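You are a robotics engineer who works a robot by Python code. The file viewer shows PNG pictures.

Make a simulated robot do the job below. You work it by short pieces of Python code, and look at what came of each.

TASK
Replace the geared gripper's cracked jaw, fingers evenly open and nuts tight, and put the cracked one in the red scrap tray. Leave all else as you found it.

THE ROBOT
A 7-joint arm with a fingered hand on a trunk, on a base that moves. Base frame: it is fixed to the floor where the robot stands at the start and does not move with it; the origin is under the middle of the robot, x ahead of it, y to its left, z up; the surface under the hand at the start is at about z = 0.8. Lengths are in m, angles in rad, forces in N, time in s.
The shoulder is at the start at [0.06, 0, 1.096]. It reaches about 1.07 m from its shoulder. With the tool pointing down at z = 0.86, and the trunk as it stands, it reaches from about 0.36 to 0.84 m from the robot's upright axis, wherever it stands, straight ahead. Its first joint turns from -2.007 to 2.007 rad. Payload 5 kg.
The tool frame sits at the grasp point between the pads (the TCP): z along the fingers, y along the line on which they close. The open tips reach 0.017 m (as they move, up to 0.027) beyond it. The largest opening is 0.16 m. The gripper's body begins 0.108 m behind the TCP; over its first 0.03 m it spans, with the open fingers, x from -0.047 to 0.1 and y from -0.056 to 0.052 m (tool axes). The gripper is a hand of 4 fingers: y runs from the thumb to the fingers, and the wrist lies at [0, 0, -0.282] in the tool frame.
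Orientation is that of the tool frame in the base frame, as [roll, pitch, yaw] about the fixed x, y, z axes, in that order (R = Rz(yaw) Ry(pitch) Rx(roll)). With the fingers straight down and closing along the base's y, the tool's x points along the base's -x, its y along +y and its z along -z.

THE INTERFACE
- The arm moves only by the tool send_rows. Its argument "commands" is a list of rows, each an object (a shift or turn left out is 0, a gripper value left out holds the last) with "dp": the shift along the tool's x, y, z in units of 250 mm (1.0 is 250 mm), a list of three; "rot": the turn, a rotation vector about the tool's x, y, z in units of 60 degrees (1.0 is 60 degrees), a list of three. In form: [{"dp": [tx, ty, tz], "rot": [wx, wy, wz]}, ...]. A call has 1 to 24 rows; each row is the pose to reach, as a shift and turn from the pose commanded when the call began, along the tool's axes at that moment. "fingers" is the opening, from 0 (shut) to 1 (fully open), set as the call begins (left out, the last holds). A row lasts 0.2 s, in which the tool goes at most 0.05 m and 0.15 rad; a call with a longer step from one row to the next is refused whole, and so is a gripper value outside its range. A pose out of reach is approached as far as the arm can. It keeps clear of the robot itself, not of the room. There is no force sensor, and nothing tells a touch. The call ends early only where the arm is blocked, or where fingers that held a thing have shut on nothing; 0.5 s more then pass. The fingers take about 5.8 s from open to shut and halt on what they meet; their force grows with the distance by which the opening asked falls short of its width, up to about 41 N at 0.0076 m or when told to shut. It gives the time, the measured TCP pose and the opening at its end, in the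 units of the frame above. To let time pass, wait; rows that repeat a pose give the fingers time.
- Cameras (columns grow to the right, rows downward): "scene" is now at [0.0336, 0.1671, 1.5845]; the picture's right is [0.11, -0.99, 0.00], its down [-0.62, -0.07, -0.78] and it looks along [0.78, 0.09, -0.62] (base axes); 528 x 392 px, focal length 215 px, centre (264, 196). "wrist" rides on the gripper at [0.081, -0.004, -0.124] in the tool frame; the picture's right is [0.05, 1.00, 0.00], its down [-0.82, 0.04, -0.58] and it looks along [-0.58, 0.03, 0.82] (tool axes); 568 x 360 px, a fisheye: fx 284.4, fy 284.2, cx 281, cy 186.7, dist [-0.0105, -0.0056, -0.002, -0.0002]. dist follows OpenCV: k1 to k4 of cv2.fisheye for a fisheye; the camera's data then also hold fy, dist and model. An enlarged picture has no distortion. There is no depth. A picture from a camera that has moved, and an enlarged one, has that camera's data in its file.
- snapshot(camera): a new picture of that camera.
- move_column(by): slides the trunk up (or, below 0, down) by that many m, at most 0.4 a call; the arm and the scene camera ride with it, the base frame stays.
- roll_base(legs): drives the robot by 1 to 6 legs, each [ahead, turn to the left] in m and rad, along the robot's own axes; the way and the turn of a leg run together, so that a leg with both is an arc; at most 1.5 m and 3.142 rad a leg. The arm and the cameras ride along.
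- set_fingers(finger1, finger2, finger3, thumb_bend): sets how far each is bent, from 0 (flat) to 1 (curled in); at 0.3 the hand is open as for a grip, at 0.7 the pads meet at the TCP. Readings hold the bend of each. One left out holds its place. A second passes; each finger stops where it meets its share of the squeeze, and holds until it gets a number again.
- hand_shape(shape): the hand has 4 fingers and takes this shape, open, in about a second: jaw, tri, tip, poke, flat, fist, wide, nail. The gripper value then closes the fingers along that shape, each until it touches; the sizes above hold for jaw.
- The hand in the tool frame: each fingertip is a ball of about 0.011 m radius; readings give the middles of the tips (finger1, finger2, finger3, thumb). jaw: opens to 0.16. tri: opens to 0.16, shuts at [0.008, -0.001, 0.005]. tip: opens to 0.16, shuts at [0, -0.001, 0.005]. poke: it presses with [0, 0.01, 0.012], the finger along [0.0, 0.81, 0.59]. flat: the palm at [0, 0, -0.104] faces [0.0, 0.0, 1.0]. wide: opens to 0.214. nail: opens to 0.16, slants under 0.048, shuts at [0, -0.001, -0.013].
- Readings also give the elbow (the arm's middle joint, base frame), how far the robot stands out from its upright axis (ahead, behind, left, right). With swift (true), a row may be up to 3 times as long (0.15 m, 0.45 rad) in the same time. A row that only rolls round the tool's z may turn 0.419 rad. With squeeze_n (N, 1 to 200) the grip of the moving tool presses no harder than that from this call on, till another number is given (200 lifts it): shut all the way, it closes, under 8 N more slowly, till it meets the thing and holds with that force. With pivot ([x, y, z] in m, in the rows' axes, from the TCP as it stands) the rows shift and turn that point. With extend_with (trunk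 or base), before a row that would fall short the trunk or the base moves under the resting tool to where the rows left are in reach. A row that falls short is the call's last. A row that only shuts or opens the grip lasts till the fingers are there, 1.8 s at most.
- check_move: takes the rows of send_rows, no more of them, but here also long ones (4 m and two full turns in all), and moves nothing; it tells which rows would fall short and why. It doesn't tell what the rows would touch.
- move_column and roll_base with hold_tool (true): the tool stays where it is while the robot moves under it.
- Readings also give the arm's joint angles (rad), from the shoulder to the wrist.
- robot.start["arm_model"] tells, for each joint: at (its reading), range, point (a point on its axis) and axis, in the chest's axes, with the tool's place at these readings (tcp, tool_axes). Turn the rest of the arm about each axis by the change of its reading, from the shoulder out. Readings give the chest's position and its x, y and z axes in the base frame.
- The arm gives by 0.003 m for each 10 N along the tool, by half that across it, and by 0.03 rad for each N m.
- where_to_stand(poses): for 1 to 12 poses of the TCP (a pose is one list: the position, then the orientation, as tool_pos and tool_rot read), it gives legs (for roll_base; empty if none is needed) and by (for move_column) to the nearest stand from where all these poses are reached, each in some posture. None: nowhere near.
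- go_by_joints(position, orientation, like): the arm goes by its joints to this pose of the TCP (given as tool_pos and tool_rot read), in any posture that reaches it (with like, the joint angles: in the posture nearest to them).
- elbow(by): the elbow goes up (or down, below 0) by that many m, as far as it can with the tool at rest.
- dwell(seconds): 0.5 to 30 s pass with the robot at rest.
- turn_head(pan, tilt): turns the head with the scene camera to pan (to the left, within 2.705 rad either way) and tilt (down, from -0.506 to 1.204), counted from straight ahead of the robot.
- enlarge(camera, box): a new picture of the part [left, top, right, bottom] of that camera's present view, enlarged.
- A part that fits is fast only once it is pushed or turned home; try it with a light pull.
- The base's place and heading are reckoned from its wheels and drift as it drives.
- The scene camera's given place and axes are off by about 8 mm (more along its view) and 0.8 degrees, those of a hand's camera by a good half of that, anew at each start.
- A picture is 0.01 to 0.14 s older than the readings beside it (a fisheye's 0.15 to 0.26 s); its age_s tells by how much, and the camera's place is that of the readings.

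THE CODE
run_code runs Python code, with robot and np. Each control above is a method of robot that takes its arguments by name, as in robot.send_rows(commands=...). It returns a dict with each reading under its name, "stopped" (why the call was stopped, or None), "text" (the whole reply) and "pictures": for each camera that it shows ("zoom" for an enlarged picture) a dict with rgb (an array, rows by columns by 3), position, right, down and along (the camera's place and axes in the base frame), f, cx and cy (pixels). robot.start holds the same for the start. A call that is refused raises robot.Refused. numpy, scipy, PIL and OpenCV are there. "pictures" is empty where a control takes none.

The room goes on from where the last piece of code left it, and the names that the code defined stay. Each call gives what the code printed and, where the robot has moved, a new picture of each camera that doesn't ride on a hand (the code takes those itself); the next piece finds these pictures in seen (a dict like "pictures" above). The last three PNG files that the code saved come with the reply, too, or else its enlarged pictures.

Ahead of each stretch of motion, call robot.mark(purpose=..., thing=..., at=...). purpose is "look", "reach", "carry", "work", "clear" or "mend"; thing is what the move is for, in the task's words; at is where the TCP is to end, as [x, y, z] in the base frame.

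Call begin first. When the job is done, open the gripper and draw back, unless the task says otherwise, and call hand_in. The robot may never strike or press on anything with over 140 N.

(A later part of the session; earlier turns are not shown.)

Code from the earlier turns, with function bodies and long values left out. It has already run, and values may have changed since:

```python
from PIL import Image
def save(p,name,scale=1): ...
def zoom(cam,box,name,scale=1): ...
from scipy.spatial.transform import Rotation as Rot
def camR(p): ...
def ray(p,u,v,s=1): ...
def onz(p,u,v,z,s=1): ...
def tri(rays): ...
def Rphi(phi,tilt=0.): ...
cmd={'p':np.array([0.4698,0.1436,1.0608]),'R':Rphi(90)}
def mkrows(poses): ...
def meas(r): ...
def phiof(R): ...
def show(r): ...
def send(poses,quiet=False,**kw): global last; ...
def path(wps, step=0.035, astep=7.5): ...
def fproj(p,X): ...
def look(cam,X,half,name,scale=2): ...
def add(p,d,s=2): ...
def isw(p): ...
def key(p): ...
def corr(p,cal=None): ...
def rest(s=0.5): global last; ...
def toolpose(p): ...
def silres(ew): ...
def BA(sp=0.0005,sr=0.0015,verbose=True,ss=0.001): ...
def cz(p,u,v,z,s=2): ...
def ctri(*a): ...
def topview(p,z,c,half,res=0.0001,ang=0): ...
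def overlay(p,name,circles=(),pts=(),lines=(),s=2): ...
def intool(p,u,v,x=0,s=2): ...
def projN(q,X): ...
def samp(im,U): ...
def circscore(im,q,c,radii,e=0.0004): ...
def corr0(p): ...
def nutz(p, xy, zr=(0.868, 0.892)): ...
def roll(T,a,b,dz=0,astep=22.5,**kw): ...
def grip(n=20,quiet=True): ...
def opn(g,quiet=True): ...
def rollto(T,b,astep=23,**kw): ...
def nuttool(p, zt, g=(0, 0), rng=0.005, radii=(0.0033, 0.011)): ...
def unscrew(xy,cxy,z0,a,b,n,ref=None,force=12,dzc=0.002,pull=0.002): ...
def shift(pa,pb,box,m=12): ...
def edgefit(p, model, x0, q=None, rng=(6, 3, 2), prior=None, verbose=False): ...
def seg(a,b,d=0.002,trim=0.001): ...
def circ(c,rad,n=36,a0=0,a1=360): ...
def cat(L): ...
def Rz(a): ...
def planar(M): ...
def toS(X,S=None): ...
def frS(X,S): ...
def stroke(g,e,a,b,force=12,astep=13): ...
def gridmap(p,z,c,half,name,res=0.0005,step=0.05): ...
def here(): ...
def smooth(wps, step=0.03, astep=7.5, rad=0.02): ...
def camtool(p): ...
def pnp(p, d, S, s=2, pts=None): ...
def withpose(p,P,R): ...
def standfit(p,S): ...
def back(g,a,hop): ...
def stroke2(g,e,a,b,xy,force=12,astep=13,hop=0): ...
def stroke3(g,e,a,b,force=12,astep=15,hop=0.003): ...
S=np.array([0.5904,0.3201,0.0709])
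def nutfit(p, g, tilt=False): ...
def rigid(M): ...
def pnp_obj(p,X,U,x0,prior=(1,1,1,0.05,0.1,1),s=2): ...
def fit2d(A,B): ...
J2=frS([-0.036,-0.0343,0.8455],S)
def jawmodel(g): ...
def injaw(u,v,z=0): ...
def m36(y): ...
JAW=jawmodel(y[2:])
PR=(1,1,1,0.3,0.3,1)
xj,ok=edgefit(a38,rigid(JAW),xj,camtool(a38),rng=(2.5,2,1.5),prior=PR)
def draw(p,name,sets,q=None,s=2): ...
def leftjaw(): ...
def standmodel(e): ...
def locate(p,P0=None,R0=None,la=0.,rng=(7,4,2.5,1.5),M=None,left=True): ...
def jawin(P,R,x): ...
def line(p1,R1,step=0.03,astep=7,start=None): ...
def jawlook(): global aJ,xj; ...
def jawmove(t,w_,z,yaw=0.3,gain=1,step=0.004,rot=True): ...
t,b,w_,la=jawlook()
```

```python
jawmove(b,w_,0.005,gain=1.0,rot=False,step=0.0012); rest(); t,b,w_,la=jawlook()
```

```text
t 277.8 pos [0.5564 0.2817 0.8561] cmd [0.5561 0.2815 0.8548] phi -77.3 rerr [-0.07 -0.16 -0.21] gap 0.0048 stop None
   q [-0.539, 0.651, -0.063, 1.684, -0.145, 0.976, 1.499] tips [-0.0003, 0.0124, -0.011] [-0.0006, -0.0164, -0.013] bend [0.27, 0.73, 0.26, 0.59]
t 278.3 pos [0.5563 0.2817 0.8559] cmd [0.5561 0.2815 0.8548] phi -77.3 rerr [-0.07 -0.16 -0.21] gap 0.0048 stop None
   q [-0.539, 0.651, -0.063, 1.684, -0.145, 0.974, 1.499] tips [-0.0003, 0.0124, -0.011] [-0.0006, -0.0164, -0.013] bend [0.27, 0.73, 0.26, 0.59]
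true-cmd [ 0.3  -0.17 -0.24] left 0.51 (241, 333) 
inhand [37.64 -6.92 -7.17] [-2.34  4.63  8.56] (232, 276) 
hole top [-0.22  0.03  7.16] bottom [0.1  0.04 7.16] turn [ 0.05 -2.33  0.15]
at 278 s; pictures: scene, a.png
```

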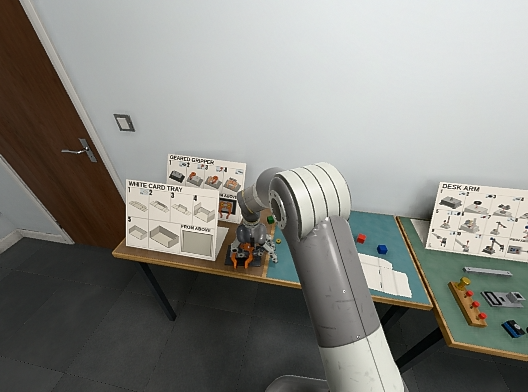

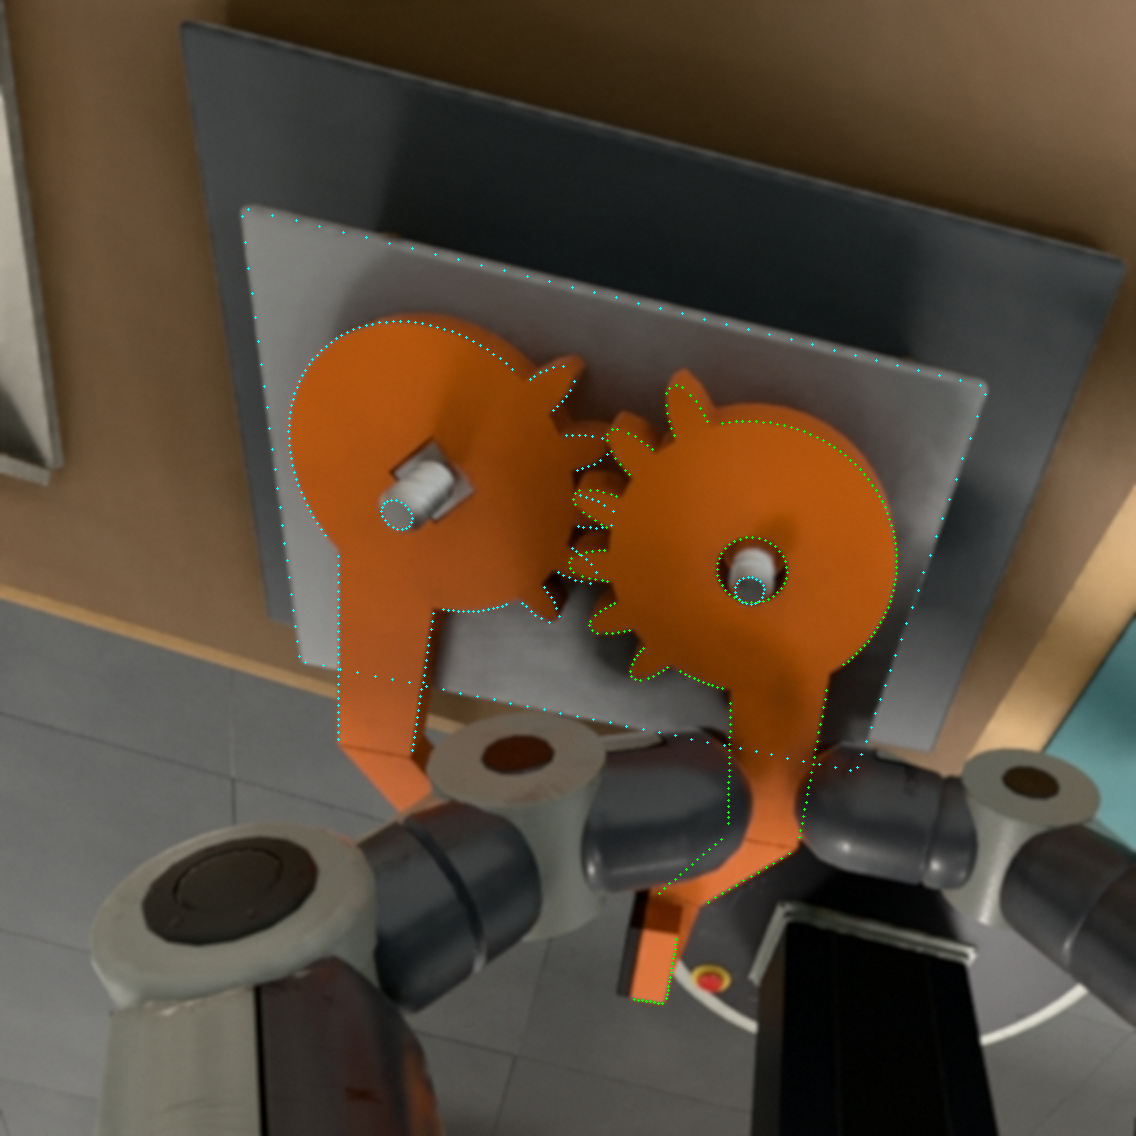

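```python
a39=look('wrist',[0.59,0.312,0.858],0.026,'a.png')
im=np.asarray(a39['rgb']).astype(float); g_=im[...,0]; g_=np.clip((g_-40)*2.2,0,255).astype(np.uint8); Image.fromarray(g_).resize((1136,1136),Image.BICUBIC).save('b.png')
g9=zoom('scene',[224,238,266,270],'c.png',2)
P,R,la,ok,X=locate(aJ); Xb=(JAW[0]+[0,0,0.008])@Rot.from_rotvec(xj[3:]).as_matrix().T+xj[:3]
draw(a39,'a.png',[X,Xb])
```

```text
at 278 s; pictures: b.png, c.png, a.png
```

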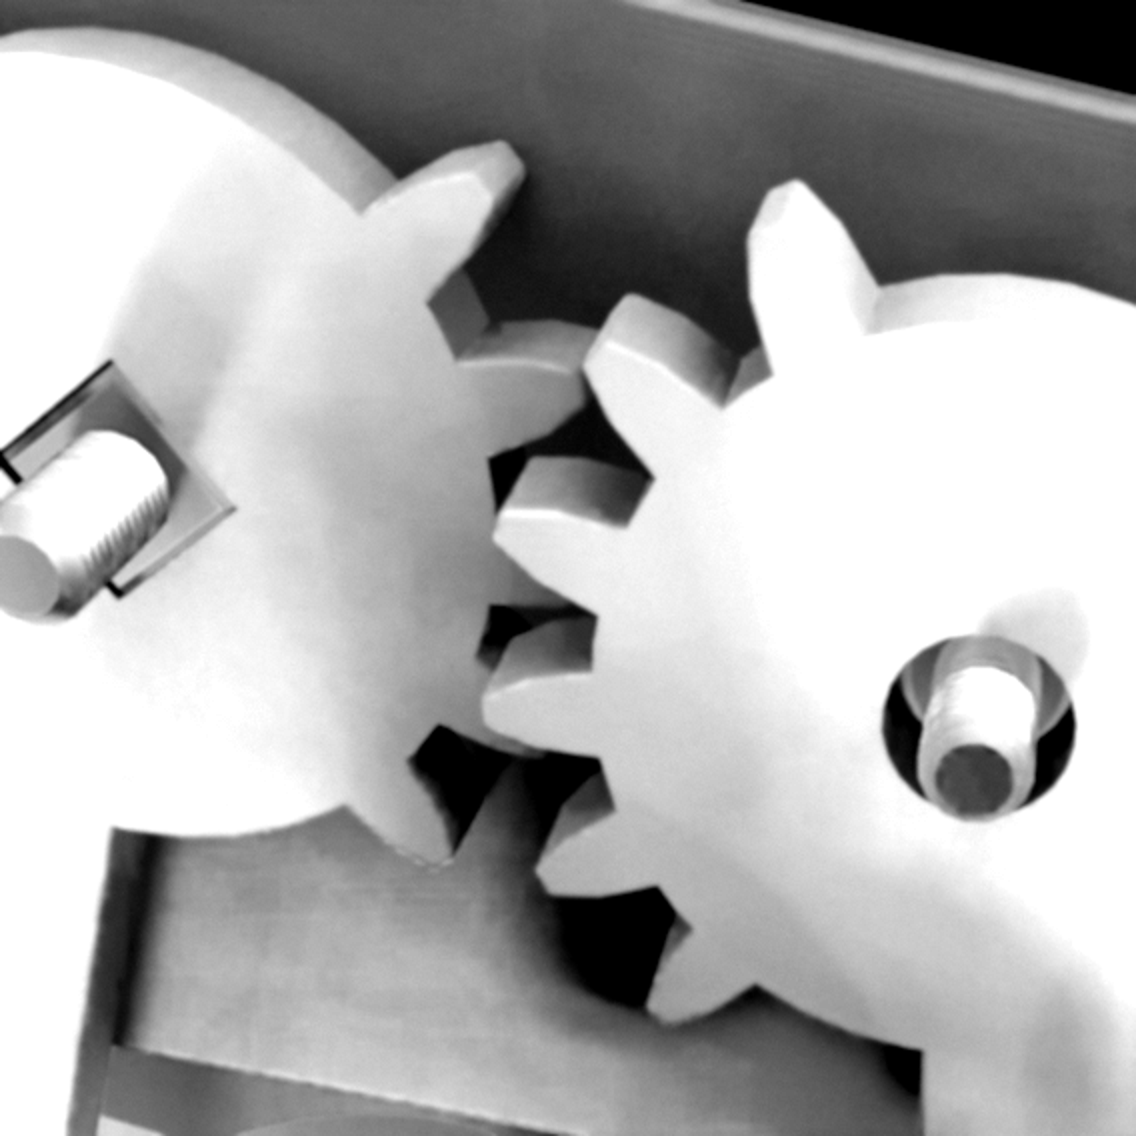

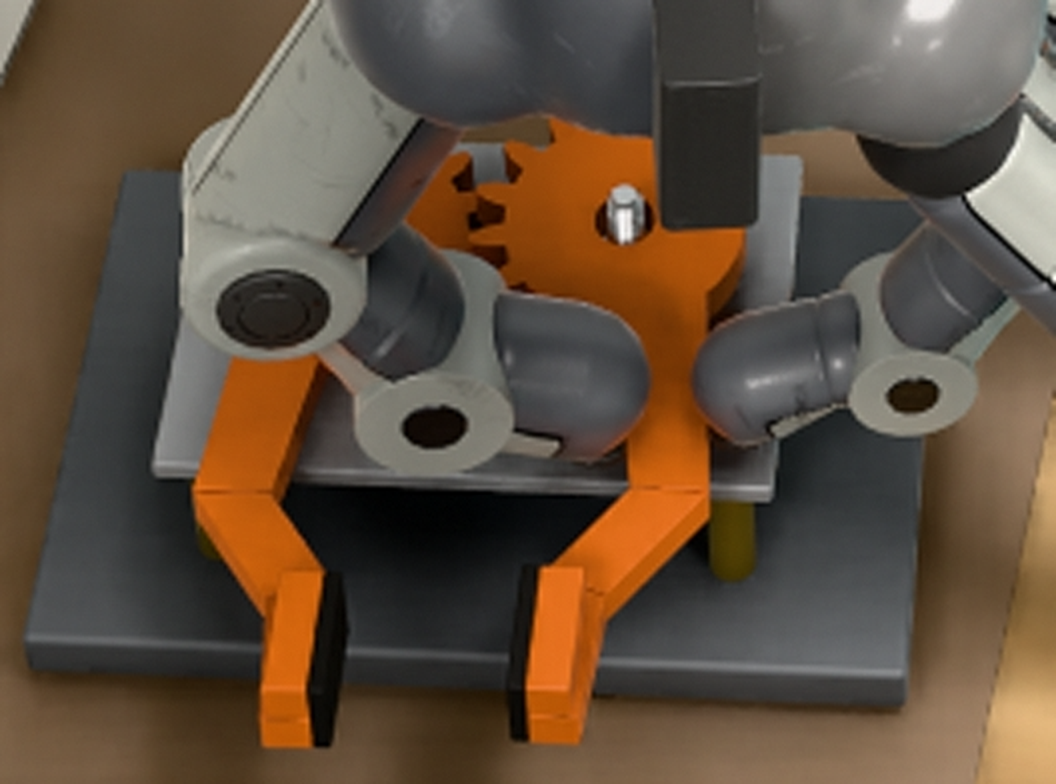

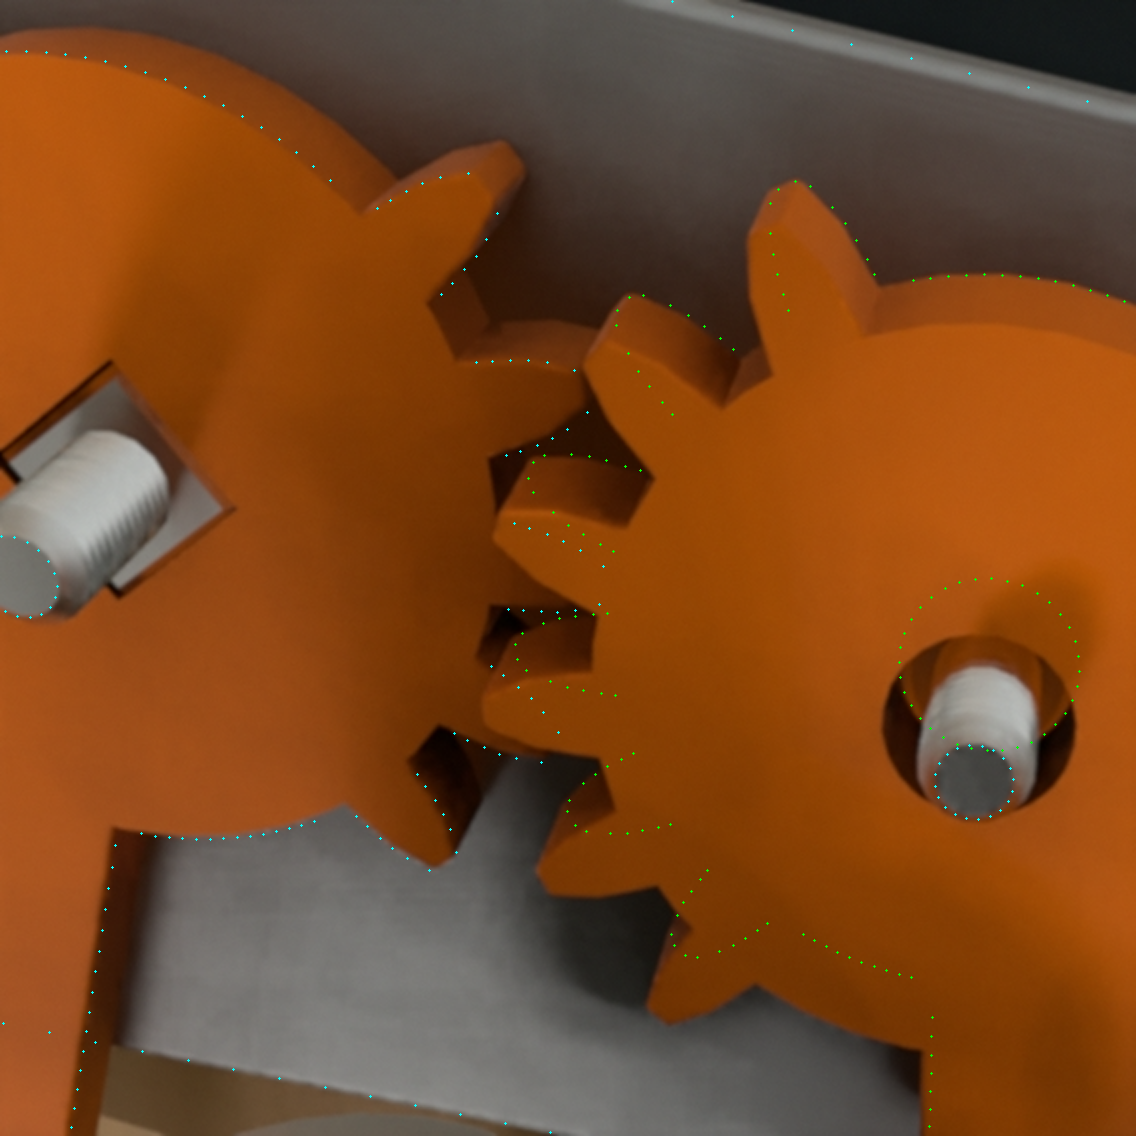

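```python
robot.mark(purpose='work',thing='new jaw',at=[J2[0],J2[1],0.849])
p0,R0=cmd['p'].copy(),cmd['R'].copy(); rows=[]; n=9
for i in range(1,n+1):
    f=i/n; a=np.pi/2+2*np.pi*(i-1)/(n-1); rad=0.0006 if i<n else 0
    rows.append((p0+[rad*np.cos(a),rad*np.sin(a),-0.0004*f],Rot.from_rotvec(Rz(S[2])@[0,np.radians(2.3)*f,0]).as_matrix()@R0))
r=send(rows); rest(); t,b,w_,la=jawlook()
```

```text
t 280.5 pos [0.5555 0.2809 0.8552] cmd [0.5561 0.2815 0.8544] phi -77.4 rerr [-0.2   0.07 -0.22] gap 0.0042 stop None
   q [-0.529, 0.675, -0.059, 1.641, -0.155, 1.045, 1.468] tips [-0.0003, 0.0124, -0.011] [-0.0006, -0.0164, -0.013] bend [0.27, 0.73, 0.27, 0.59]
t 281.0 pos [0.5563 0.2796 0.8551] cmd [0.5561 0.2815 0.8544] phi -77.4 rerr [-0.2   0.07 -0.22] gap 0.0042 stop None
   q [-0.527, 0.675, -0.059, 1.642, -0.155, 1.045, 1.466] tips [-0.0003, 0.0124, -0.011] [-0.0006, -0.0164, -0.013] bend [0.27, 0.73, 0.27, 0.59]
true-cmd [ 0.14 -0.77 -0.26] left 0.46 (237, 333) 
inhand [38.46 -6.98 -9.6 ] [-3.72  0.37  7.45] (114, 276) 
hole top [ 0.8  -0.43  7.48] bottom [ 0.21 -0.69  7.5 ] turn [-1.82  4.24  1.4 ]
at 281 s; pictures: scene, a.png
```

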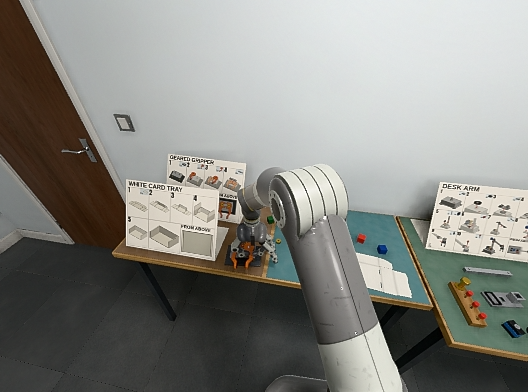

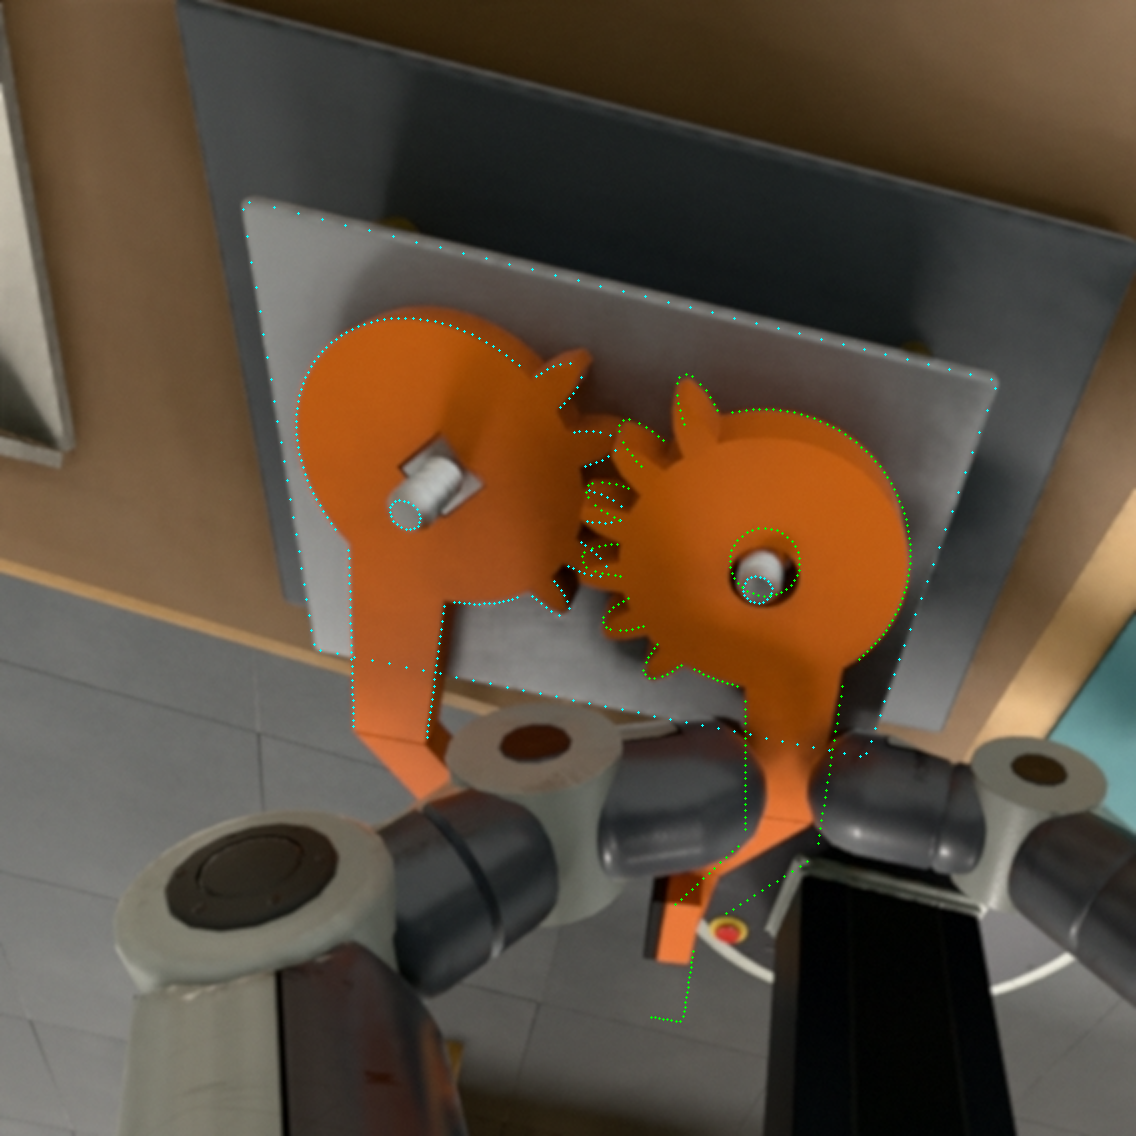

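```python
def jawfit(p,x0):
    best=None; piv=np.array([0,0,-0.002])
    for dp in (0,1.5,-1.5,3,-3,4.5,6,7.5,-5):
        dR=Rot.from_rotvec([0,np.radians(dp),0]); x=np.r_[piv+dR.apply(x0[:3]-piv),(dR*Rot.from_rotvec(x0[3:])).as_rotvec()]
        x,ok=edgefit(p,rigid(JAW),x,camtool(p),rng=(4,2.5,1.5),prior=PR)
        if best is None or ok[0]>best[1][0]: best=(x,ok)
    return best
def jawlook():
    global xj,aJ
    aJ=look('wrist',[0.572,0.305,0.5*(cmd['p'][2]+0.86)],0.066,'a.png')
    P,R,la,ok,X=locate(aJ); xj,ok2=jawfit(aJ,xj); t,b,w_=jawin(P,R,xj)
    print('true-cmd',((P-cmd['p'])*1000).round(2),'left',np.degrees(la).round(2),ok,'\ninhand',(xj[:3]*1000).round(2),np.degrees(xj[3:]).round(2),ok2,'\nhole top',(t*1000).round(2),'bottom',(b*1000).round(2),'turn',np.degrees(w_).round(2))
    print('arm top at the pinch (tool)',(xj[:3]+Rot.from_rotvec(xj[3:]).apply([-0.036,0.0103,0]))*1000)
    draw(aJ,'a.png',[X,rigid(JAW)(xj)[0]]); return t,b,w_,la
xj=np.r_[0.03764,-0.00692,-0.00717,np.radians([-2.34,4.63,8.56])]
t,b,w_,la=jawlook()
a39=look('wrist',[0.59,0.312,0.858],0.026,'b.png')
g9=zoom('scene',[224,238,266,270],'c.png',2)
```

```text
true-cmd [ 0.11 -0.79 -0.25] left 0.45 (240, 333) 
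inhand [ 36.66  -7.02 -10.72] [ 0.9  11.59  7.66] (220, 276) 
hole top [-0.9  -0.76  8.76] bottom [ 0.01 -0.25  8.83] turn [ 3.62 -6.6   0.7 ]
arm top at the pinch (tool) [ 0.3649 -1.6325 -3.2494]
at 281 s; pictures: a.png, b.png, c.png
```

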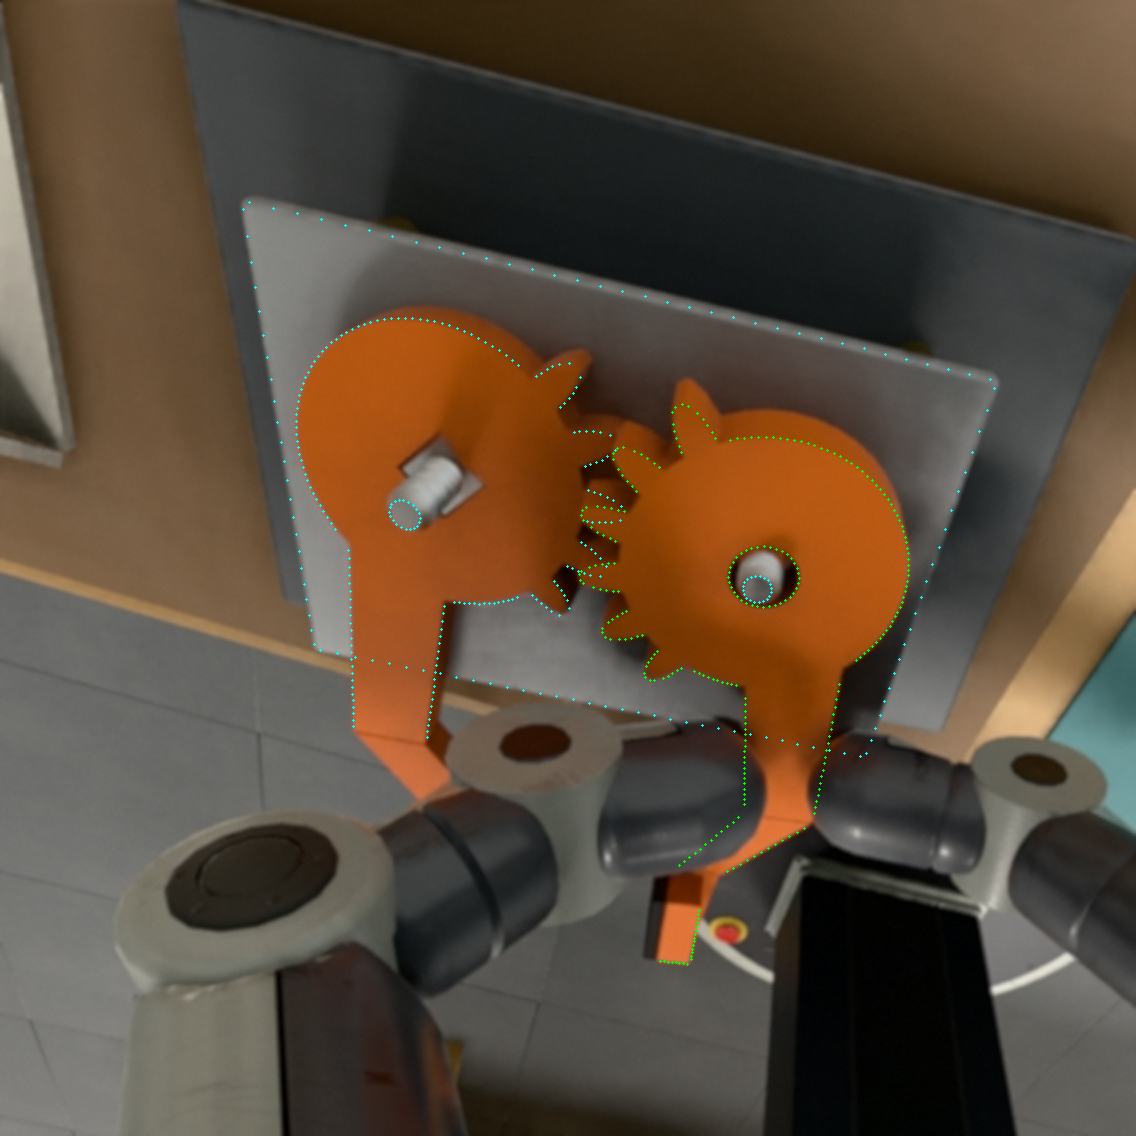

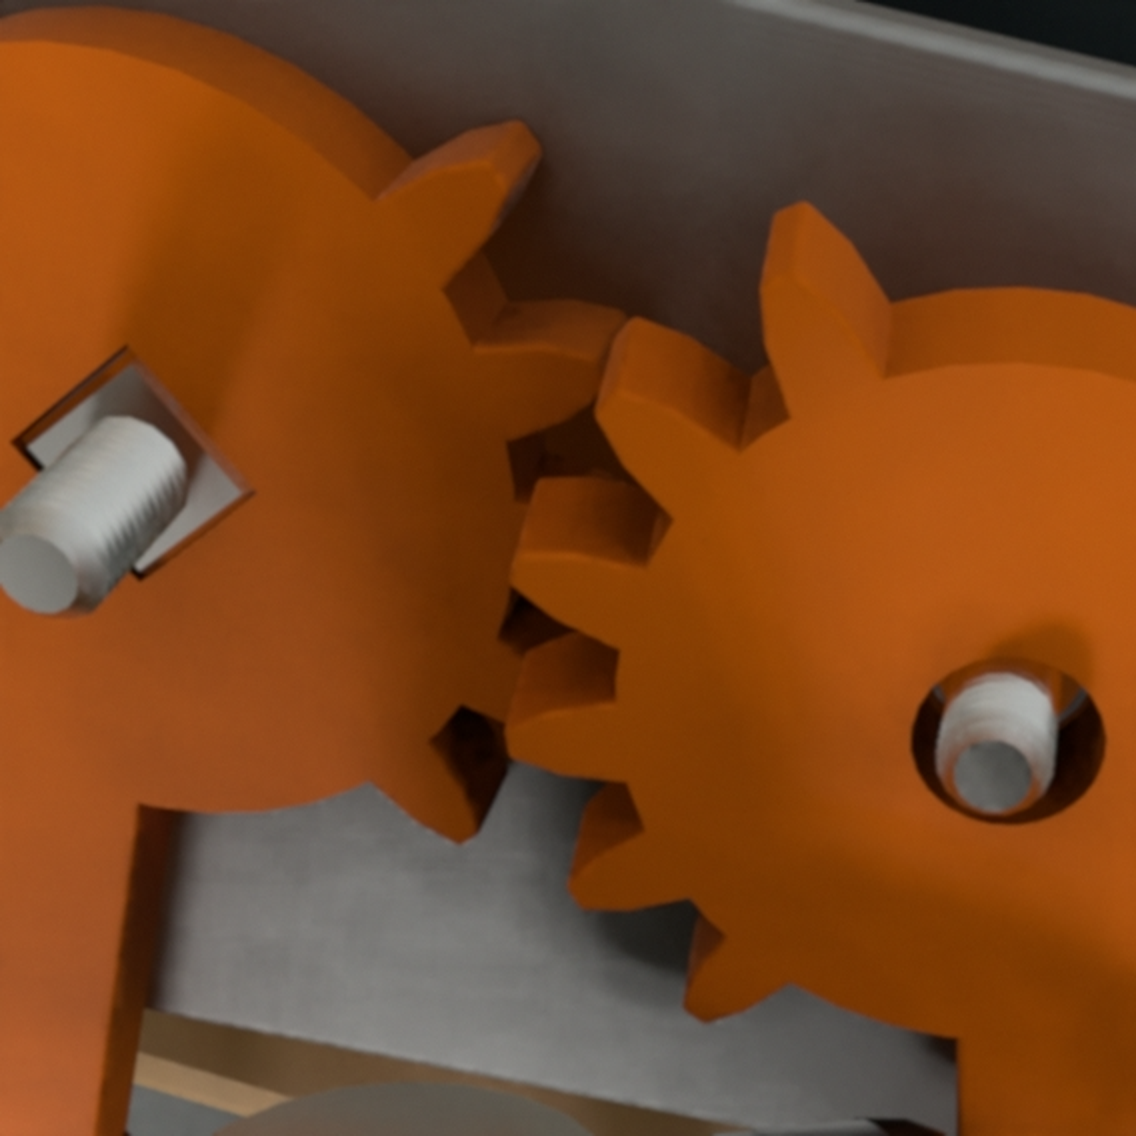

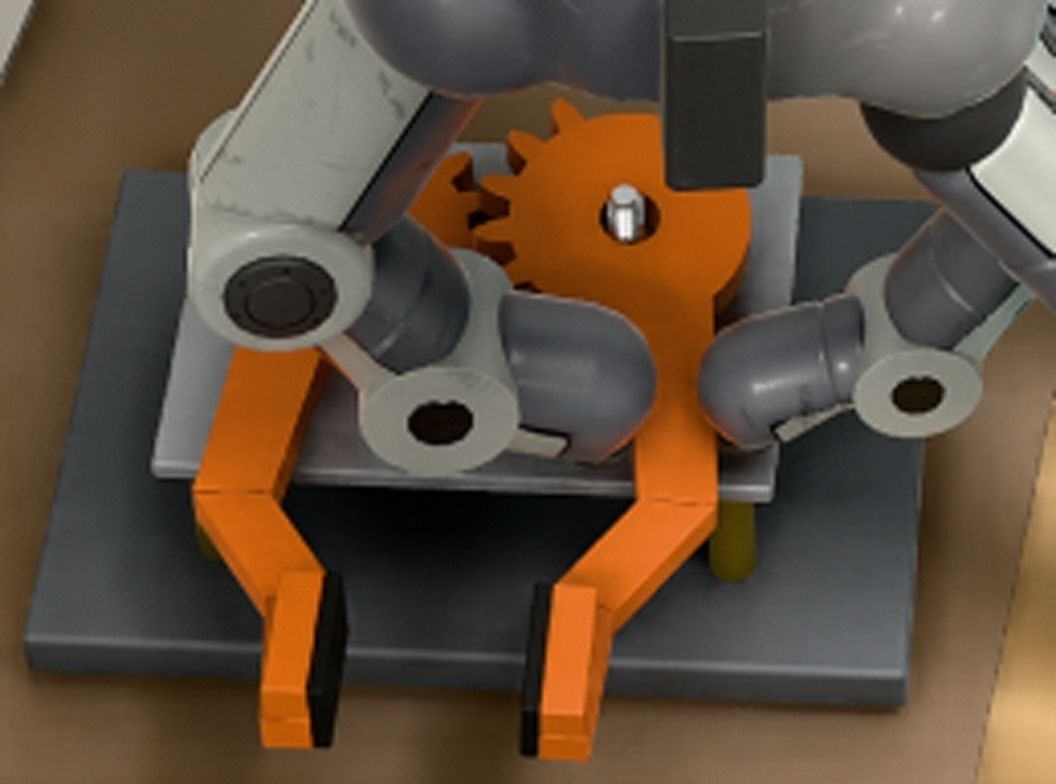

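```python
robot.mark(purpose='mend',thing='new jaw',at=[J2[0],J2[1],0.858])
dp=Rz(S[2])@np.array([-t[0],-t[1],0]); wv=Rz(S[2])@(np.array([0,0,0.0])-w_); H0=cmd['p']+cmd['R']@xj[:3]; R0=cmd['R'].copy(); rows=[]
for f,dz in ((0.05,0.002),(0.2,0.003),(0.4,0.003),(0.6,0.003),(0.8,0.003),(0.95,0.003),(1,0.0025)):
    R1=Rot.from_rotvec(wv*f).as_matrix()@R0; rows.append((H0+dp*f+[0,0,dz]-R1@xj[:3],R1))
r=send(rows); rest(); t,b,w_,la=jawlook()
```

```text
t 282.6 pos [0.5563 0.2823 0.8614] cmd [0.5561 0.2823 0.8619] phi -78.1 rerr [ 0.22 -0.2  -0.01] gap 0.0043 stop None
   q [-0.539, 0.745, -0.073, 1.503, -0.239, 1.278, 1.422] tips [-0.0003, 0.0124, -0.011] [-0.0006, -0.0164, -0.013] bend [0.27, 0.73, 0.27, 0.59]
t 283.1 pos [0.5565 0.2824 0.8613] cmd [0.5561 0.2823 0.8619] phi -78.1 rerr [ 0.23 -0.26 -0.01] gap 0.0043 stop None
   q [-0.539, 0.745, -0.073, 1.503, -0.239, 1.278, 1.422] tips [-0.0003, 0.0124, -0.011] [-0.0006, -0.0164, -0.013] bend [0.27, 0.73, 0.27, 0.59]
true-cmd [ 0.01 -0.28 -0.53] left 0.34 (239, 333) 
inhand [ 36.62  -7.02 -10.7 ] [ 0.63 11.74  7.69] (226, 276) 
hole top [-0.17  0.57 11.22] bottom [-0.11  0.61 11.22] turn [ 0.24 -0.4   0.14]
arm top at the pinch (tool) [ 0.3393 -1.6395 -3.1703]
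at 283 s; pictures: scene, a.png
```

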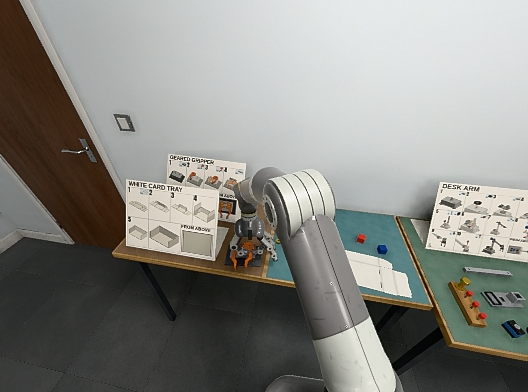

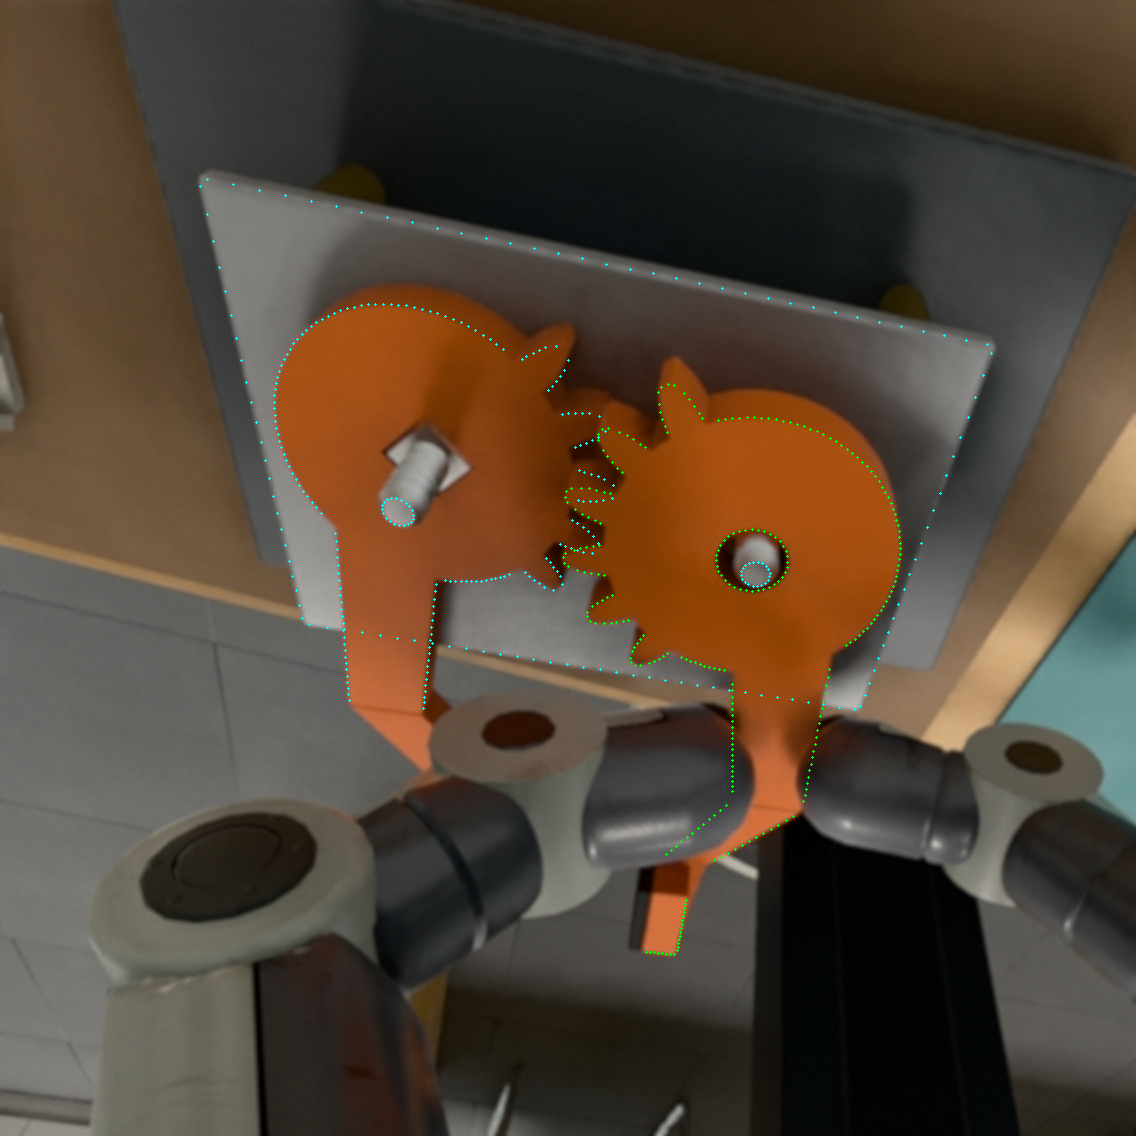

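```python
robot.mark(purpose='carry',thing='new jaw',at=[J2[0],J2[1],0.857])
jawmove(b,w_,0.0085,gain=1.0,rot=False,step=0.0012); rest(); t,b,w_,la=jawlook()
```

```text
t 283.9 pos [0.5578 0.2815 0.859 ] cmd [0.5563 0.2817 0.8592] phi -78.1 rerr [ 0.22 -0.2  -0.01] gap 0.0043 stop None
   q [-0.539, 0.752, -0.072, 1.499, -0.236, 1.274, 1.422] tips [-0.0003, 0.0124, -0.011] [-0.0006, -0.0164, -0.013] bend [0.27, 0.73, 0.27, 0.59]
t 284.4 pos [0.5575 0.2816 0.8573] cmd [0.5563 0.2817 0.8592] phi -78.1 rerr [ 0.22 -0.2  -0.01] gap 0.0043 stop None
   q [-0.538, 0.752, -0.072, 1.501, -0.236, 1.272, 1.422] tips [-0.0003, 0.0124, -0.011] [-0.0006, -0.0164, -0.013] bend [0.27, 0.73, 0.27, 0.59]
true-cmd [ 0.22  1.   -0.9 ] left 0.11 (251, 333) 
inhand [ 36.64  -7.03 -10.75] [ 0.68 11.78  7.66] (219, 276) 
hole top [0.31 1.15 8.11] bottom [0.35 1.18 8.11] turn [ 0.28 -0.32  0.02]
arm top at the pinch (tool) [ 0.3647 -1.6288 -3.193 ]
at 284 s; pictures: scene, a.png
```

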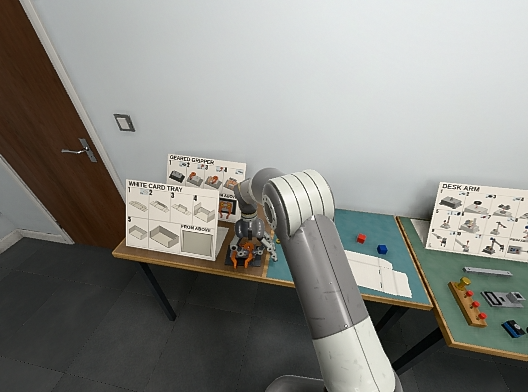

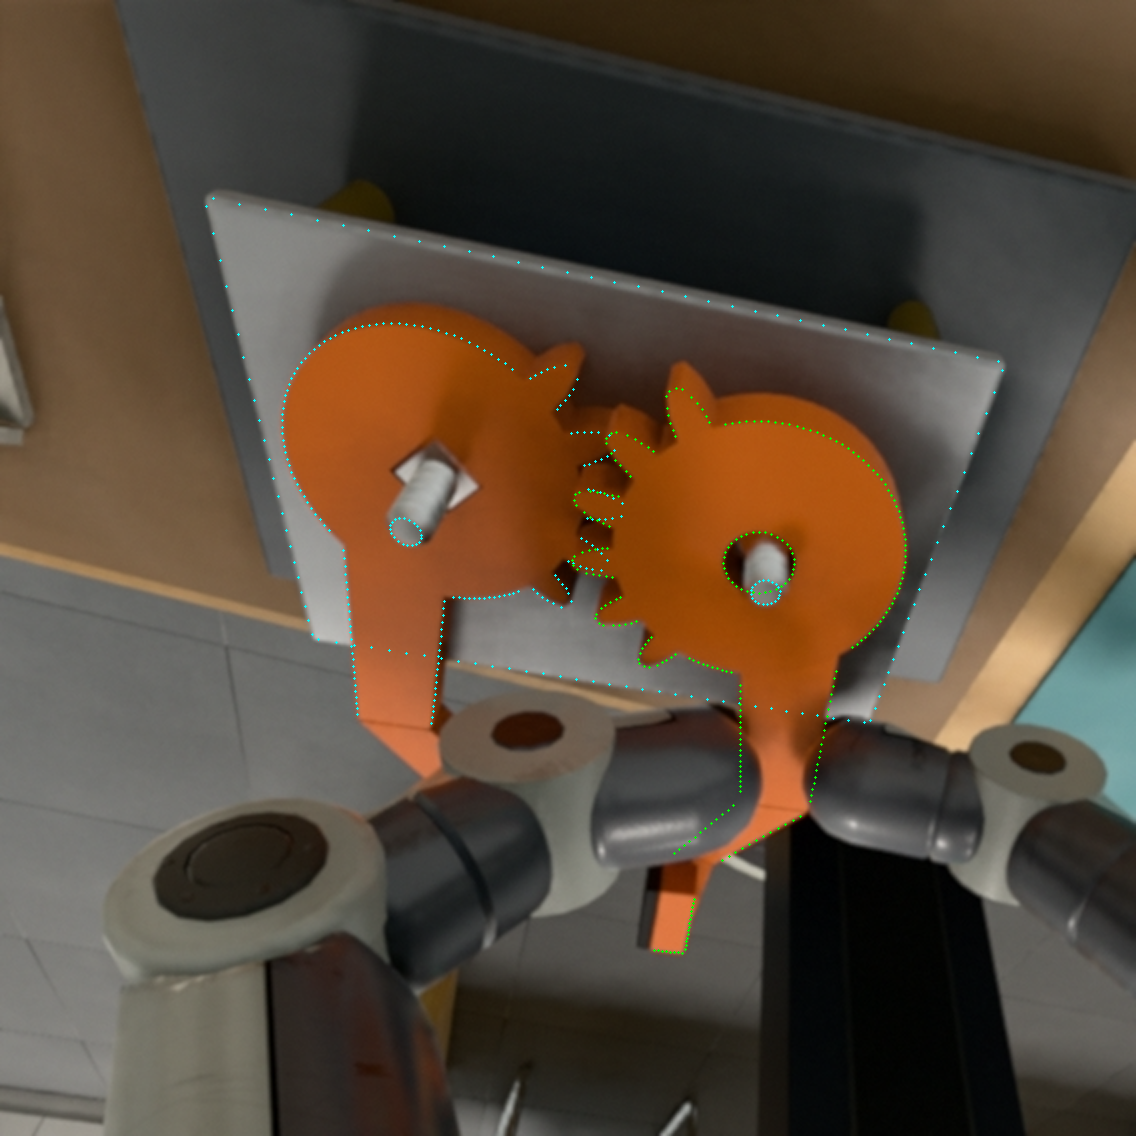

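```python
jawmove(b,w_,0.0086,gain=0.85,rot=False,step=0.0006); rest(1.0); t,b,w_,la=jawlook()
```

```text
t 285.0 pos [0.5553 0.2806 0.8593] cmd [0.5561 0.2807 0.8597] phi -78.1 rerr [ 0.23 -0.26 -0.01] gap 0.0043 stop None
   q [-0.538, 0.747, -0.073, 1.506, -0.236, 1.271, 1.422] tips [-0.0003, 0.0124, -0.011] [-0.0006, -0.0164, -0.013] bend [0.27, 0.73, 0.27, 0.59]
t 286.0 pos [0.5553 0.2806 0.8591] cmd [0.5561 0.2807 0.8597] phi -78.1 rerr [ 0.23 -0.26 -0.01] gap 0.0043 stop None
   q [-0.538, 0.747, -0.073, 1.506, -0.236, 1.271, 1.422] tips [-0.0003, 0.0124, -0.011] [-0.0006, -0.0164, -0.013] bend [0.27, 0.73, 0.27, 0.59]
true-cmd [-0.01  0.12 -0.85] left 0.31 (263, 333) 
inhand [ 36.62  -7.03 -10.77] [ 0.6  11.83  7.7 ] (213, 276) 
hole top [-0.33 -0.64  8.72] bottom [-0.27 -0.62  8.72] turn [ 0.17 -0.48  0.11]
arm top at the pinch (tool) [ 0.3455 -1.6508 -3.1842]
at 286 s; pictures: scene, a.png
```

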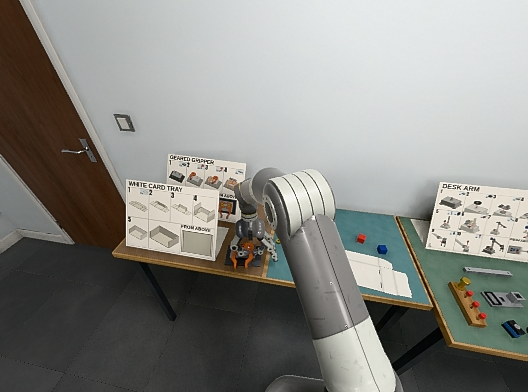

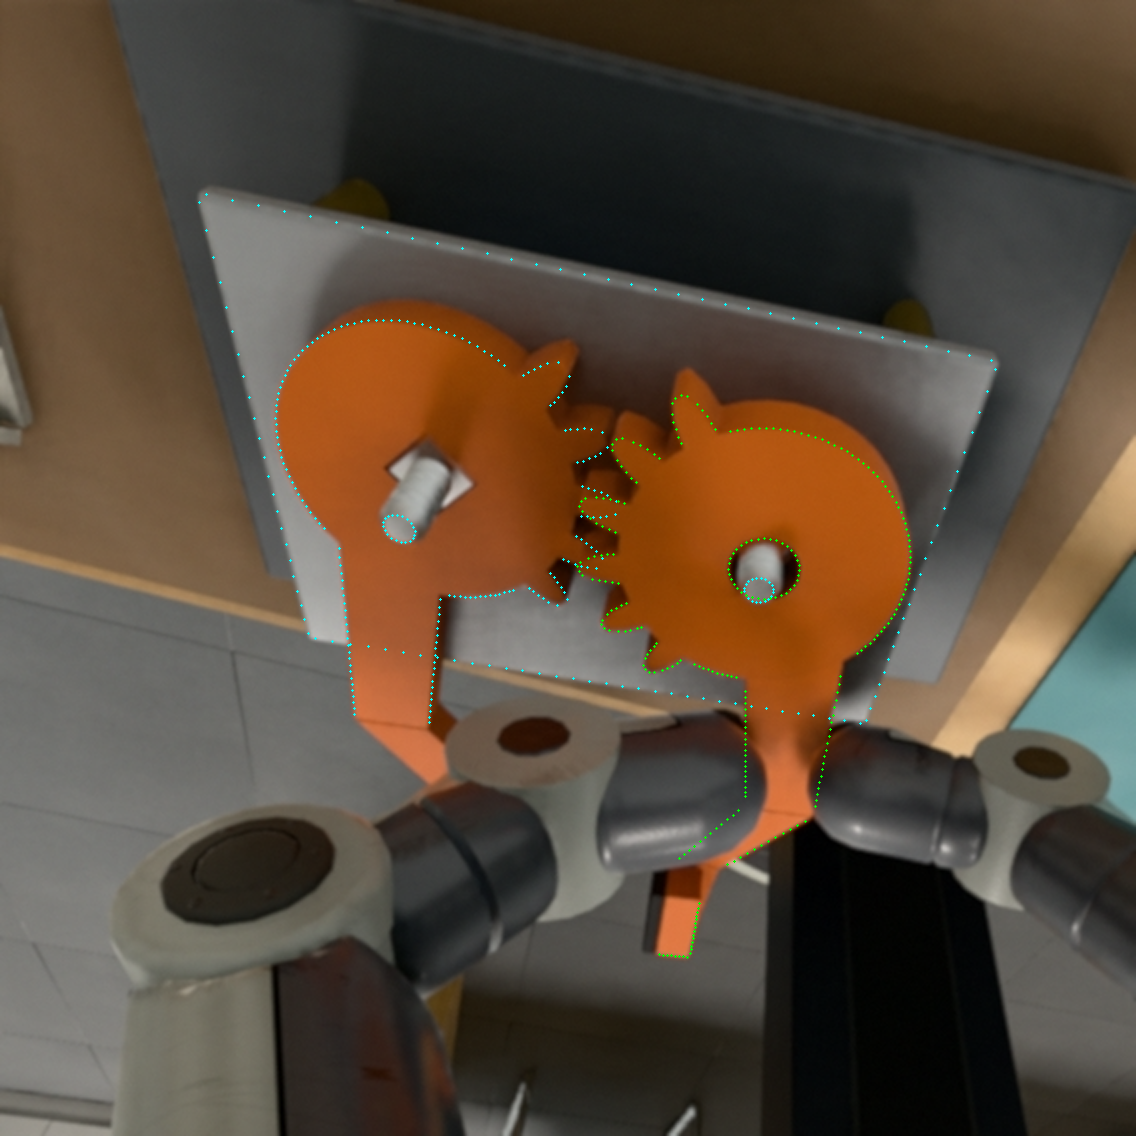

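```python
jawmove(b,w_,0.0079,gain=0.15,rot=False,step=0.0005); rest(1.0); t,b,w_,la=jawlook()
```

```text
t 286.6 pos [0.5575 0.2821 0.8585] cmd [0.5561 0.2808 0.8589] phi -78.0 rerr [ 0.11 -0.23  0.01] gap 0.0043 stop None
   q [-0.538, 0.75, -0.073, 1.501, -0.236, 1.272, 1.421] tips [-0.0003, 0.0124, -0.011] [-0.0006, -0.0164, -0.013] bend [0.27, 0.73, 0.27, 0.59]
t 287.6 pos [0.5576 0.2821 0.8587] cmd [0.5561 0.2808 0.8589] phi -78.1 rerr [ 0.23 -0.26 -0.01] gap 0.004 stop None
   q [-0.538, 0.75, -0.073, 1.501, -0.236, 1.272, 1.421] tips [-0.0003, 0.0124, -0.011] [-0.0006, -0.0164, -0.013] bend [0.27, 0.73, 0.27, 0.59]
true-cmd [ 0.89  0.41 -0.2 ] left 0.13 (252, 333) 
inhand [ 36.63  -7.02 -10.76] [ 0.66 11.78  7.7 ] (219, 276) 
hole top [ 0.66 -0.39  8.44] bottom [ 0.7  -0.36  8.44] turn [ 0.2  -0.28  0.01]
arm top at the pinch (tool) [ 0.3494 -1.6461 -3.1956]
at 288 s; pictures: scene, a.png
```

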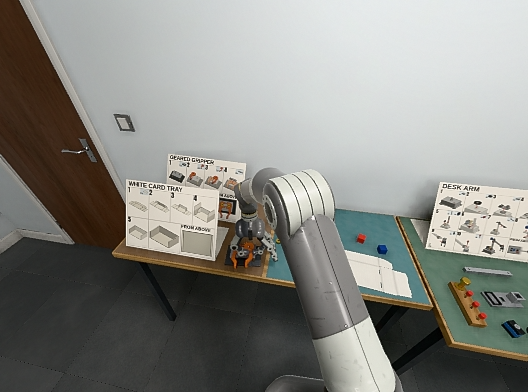

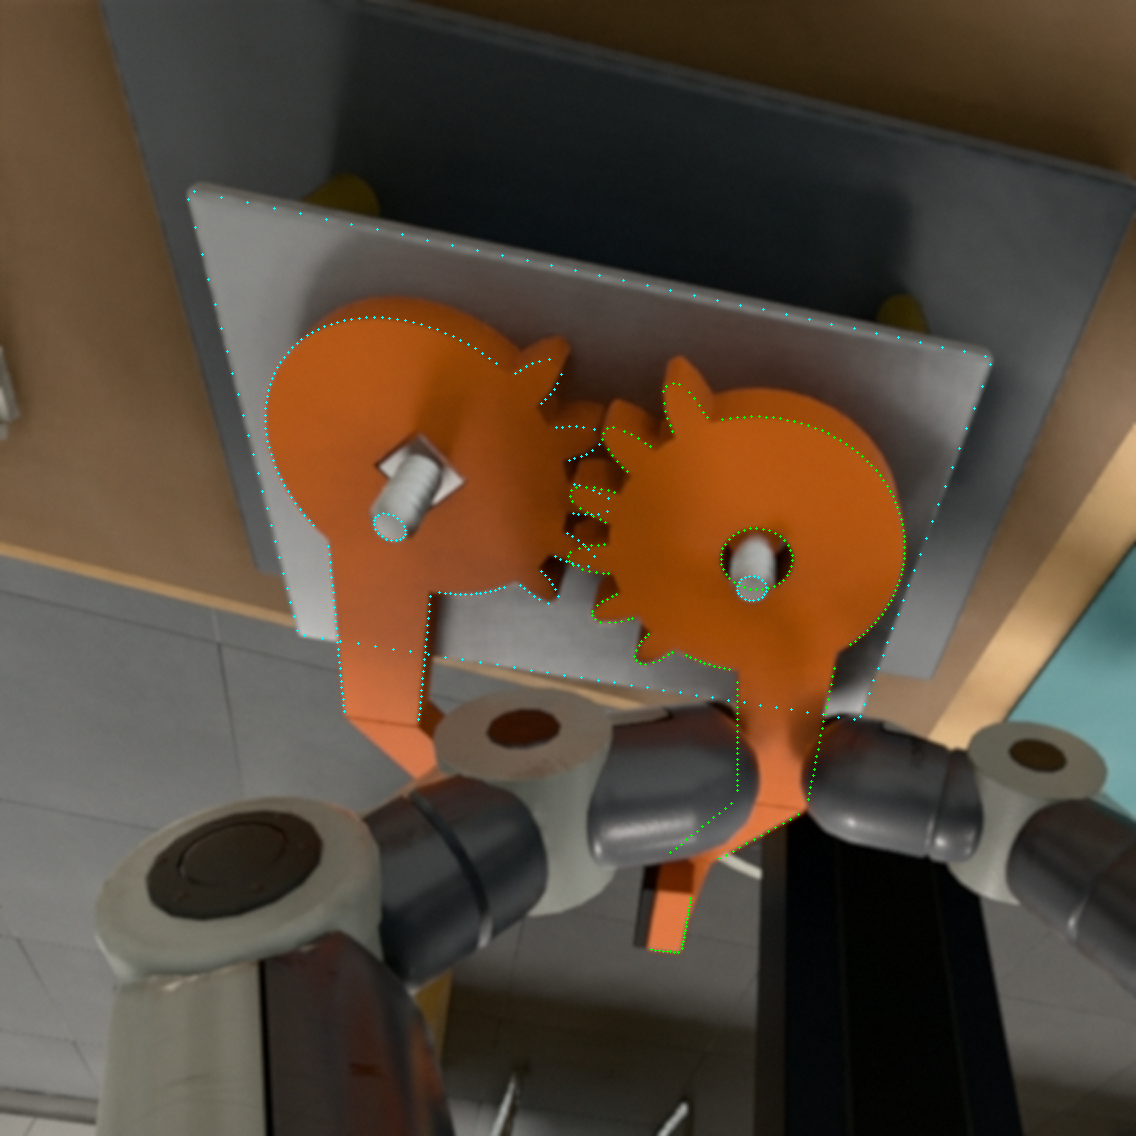

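```python
jawmove(b,w_,0.0080,gain=0.8,rot=False,step=0.0005); rest(0.7); t,b,w_,la=jawlook()
```

```text
t 288.1 pos [0.5565 0.2805 0.8582] cmd [0.5555 0.281  0.8584] phi -78.1 rerr [ 0.23 -0.26 -0.01] gap 0.004 stop None
   q [-0.538, 0.749, -0.073, 1.504, -0.236, 1.271, 1.422] tips [-0.0003, 0.011, -0.011] [-0.0006, -0.0164, -0.013] bend [0.27, 0.73, 0.27, 0.59]
t 288.8 pos [0.5565 0.2805 0.8582] cmd [0.5555 0.281  0.8584] phi -78.1 rerr [ 0.23 -0.26 -0.01] gap 0.004 stop None
   q [-0.538, 0.749, -0.073, 1.504, -0.236, 1.271, 1.422] tips [-0.0003, 0.011, -0.011] [-0.0006, -0.0164, -0.013] bend [0.27, 0.73, 0.27, 0.59]
true-cmd [ 0.47  0.22 -0.04] left 0.13 (255, 333) 
inhand [ 36.71  -7.19 -10.58] [ 0.06 11.52  7.68] (215, 276) 
hole top [-0.3  -0.09  7.97] bottom [-0.3  -0.14  7.97] turn [-0.37 -0.06  0.08]
arm top at the pinch (tool) [ 0.389  -1.771  -3.2615]
at 289 s; pictures: scene, a.png
```

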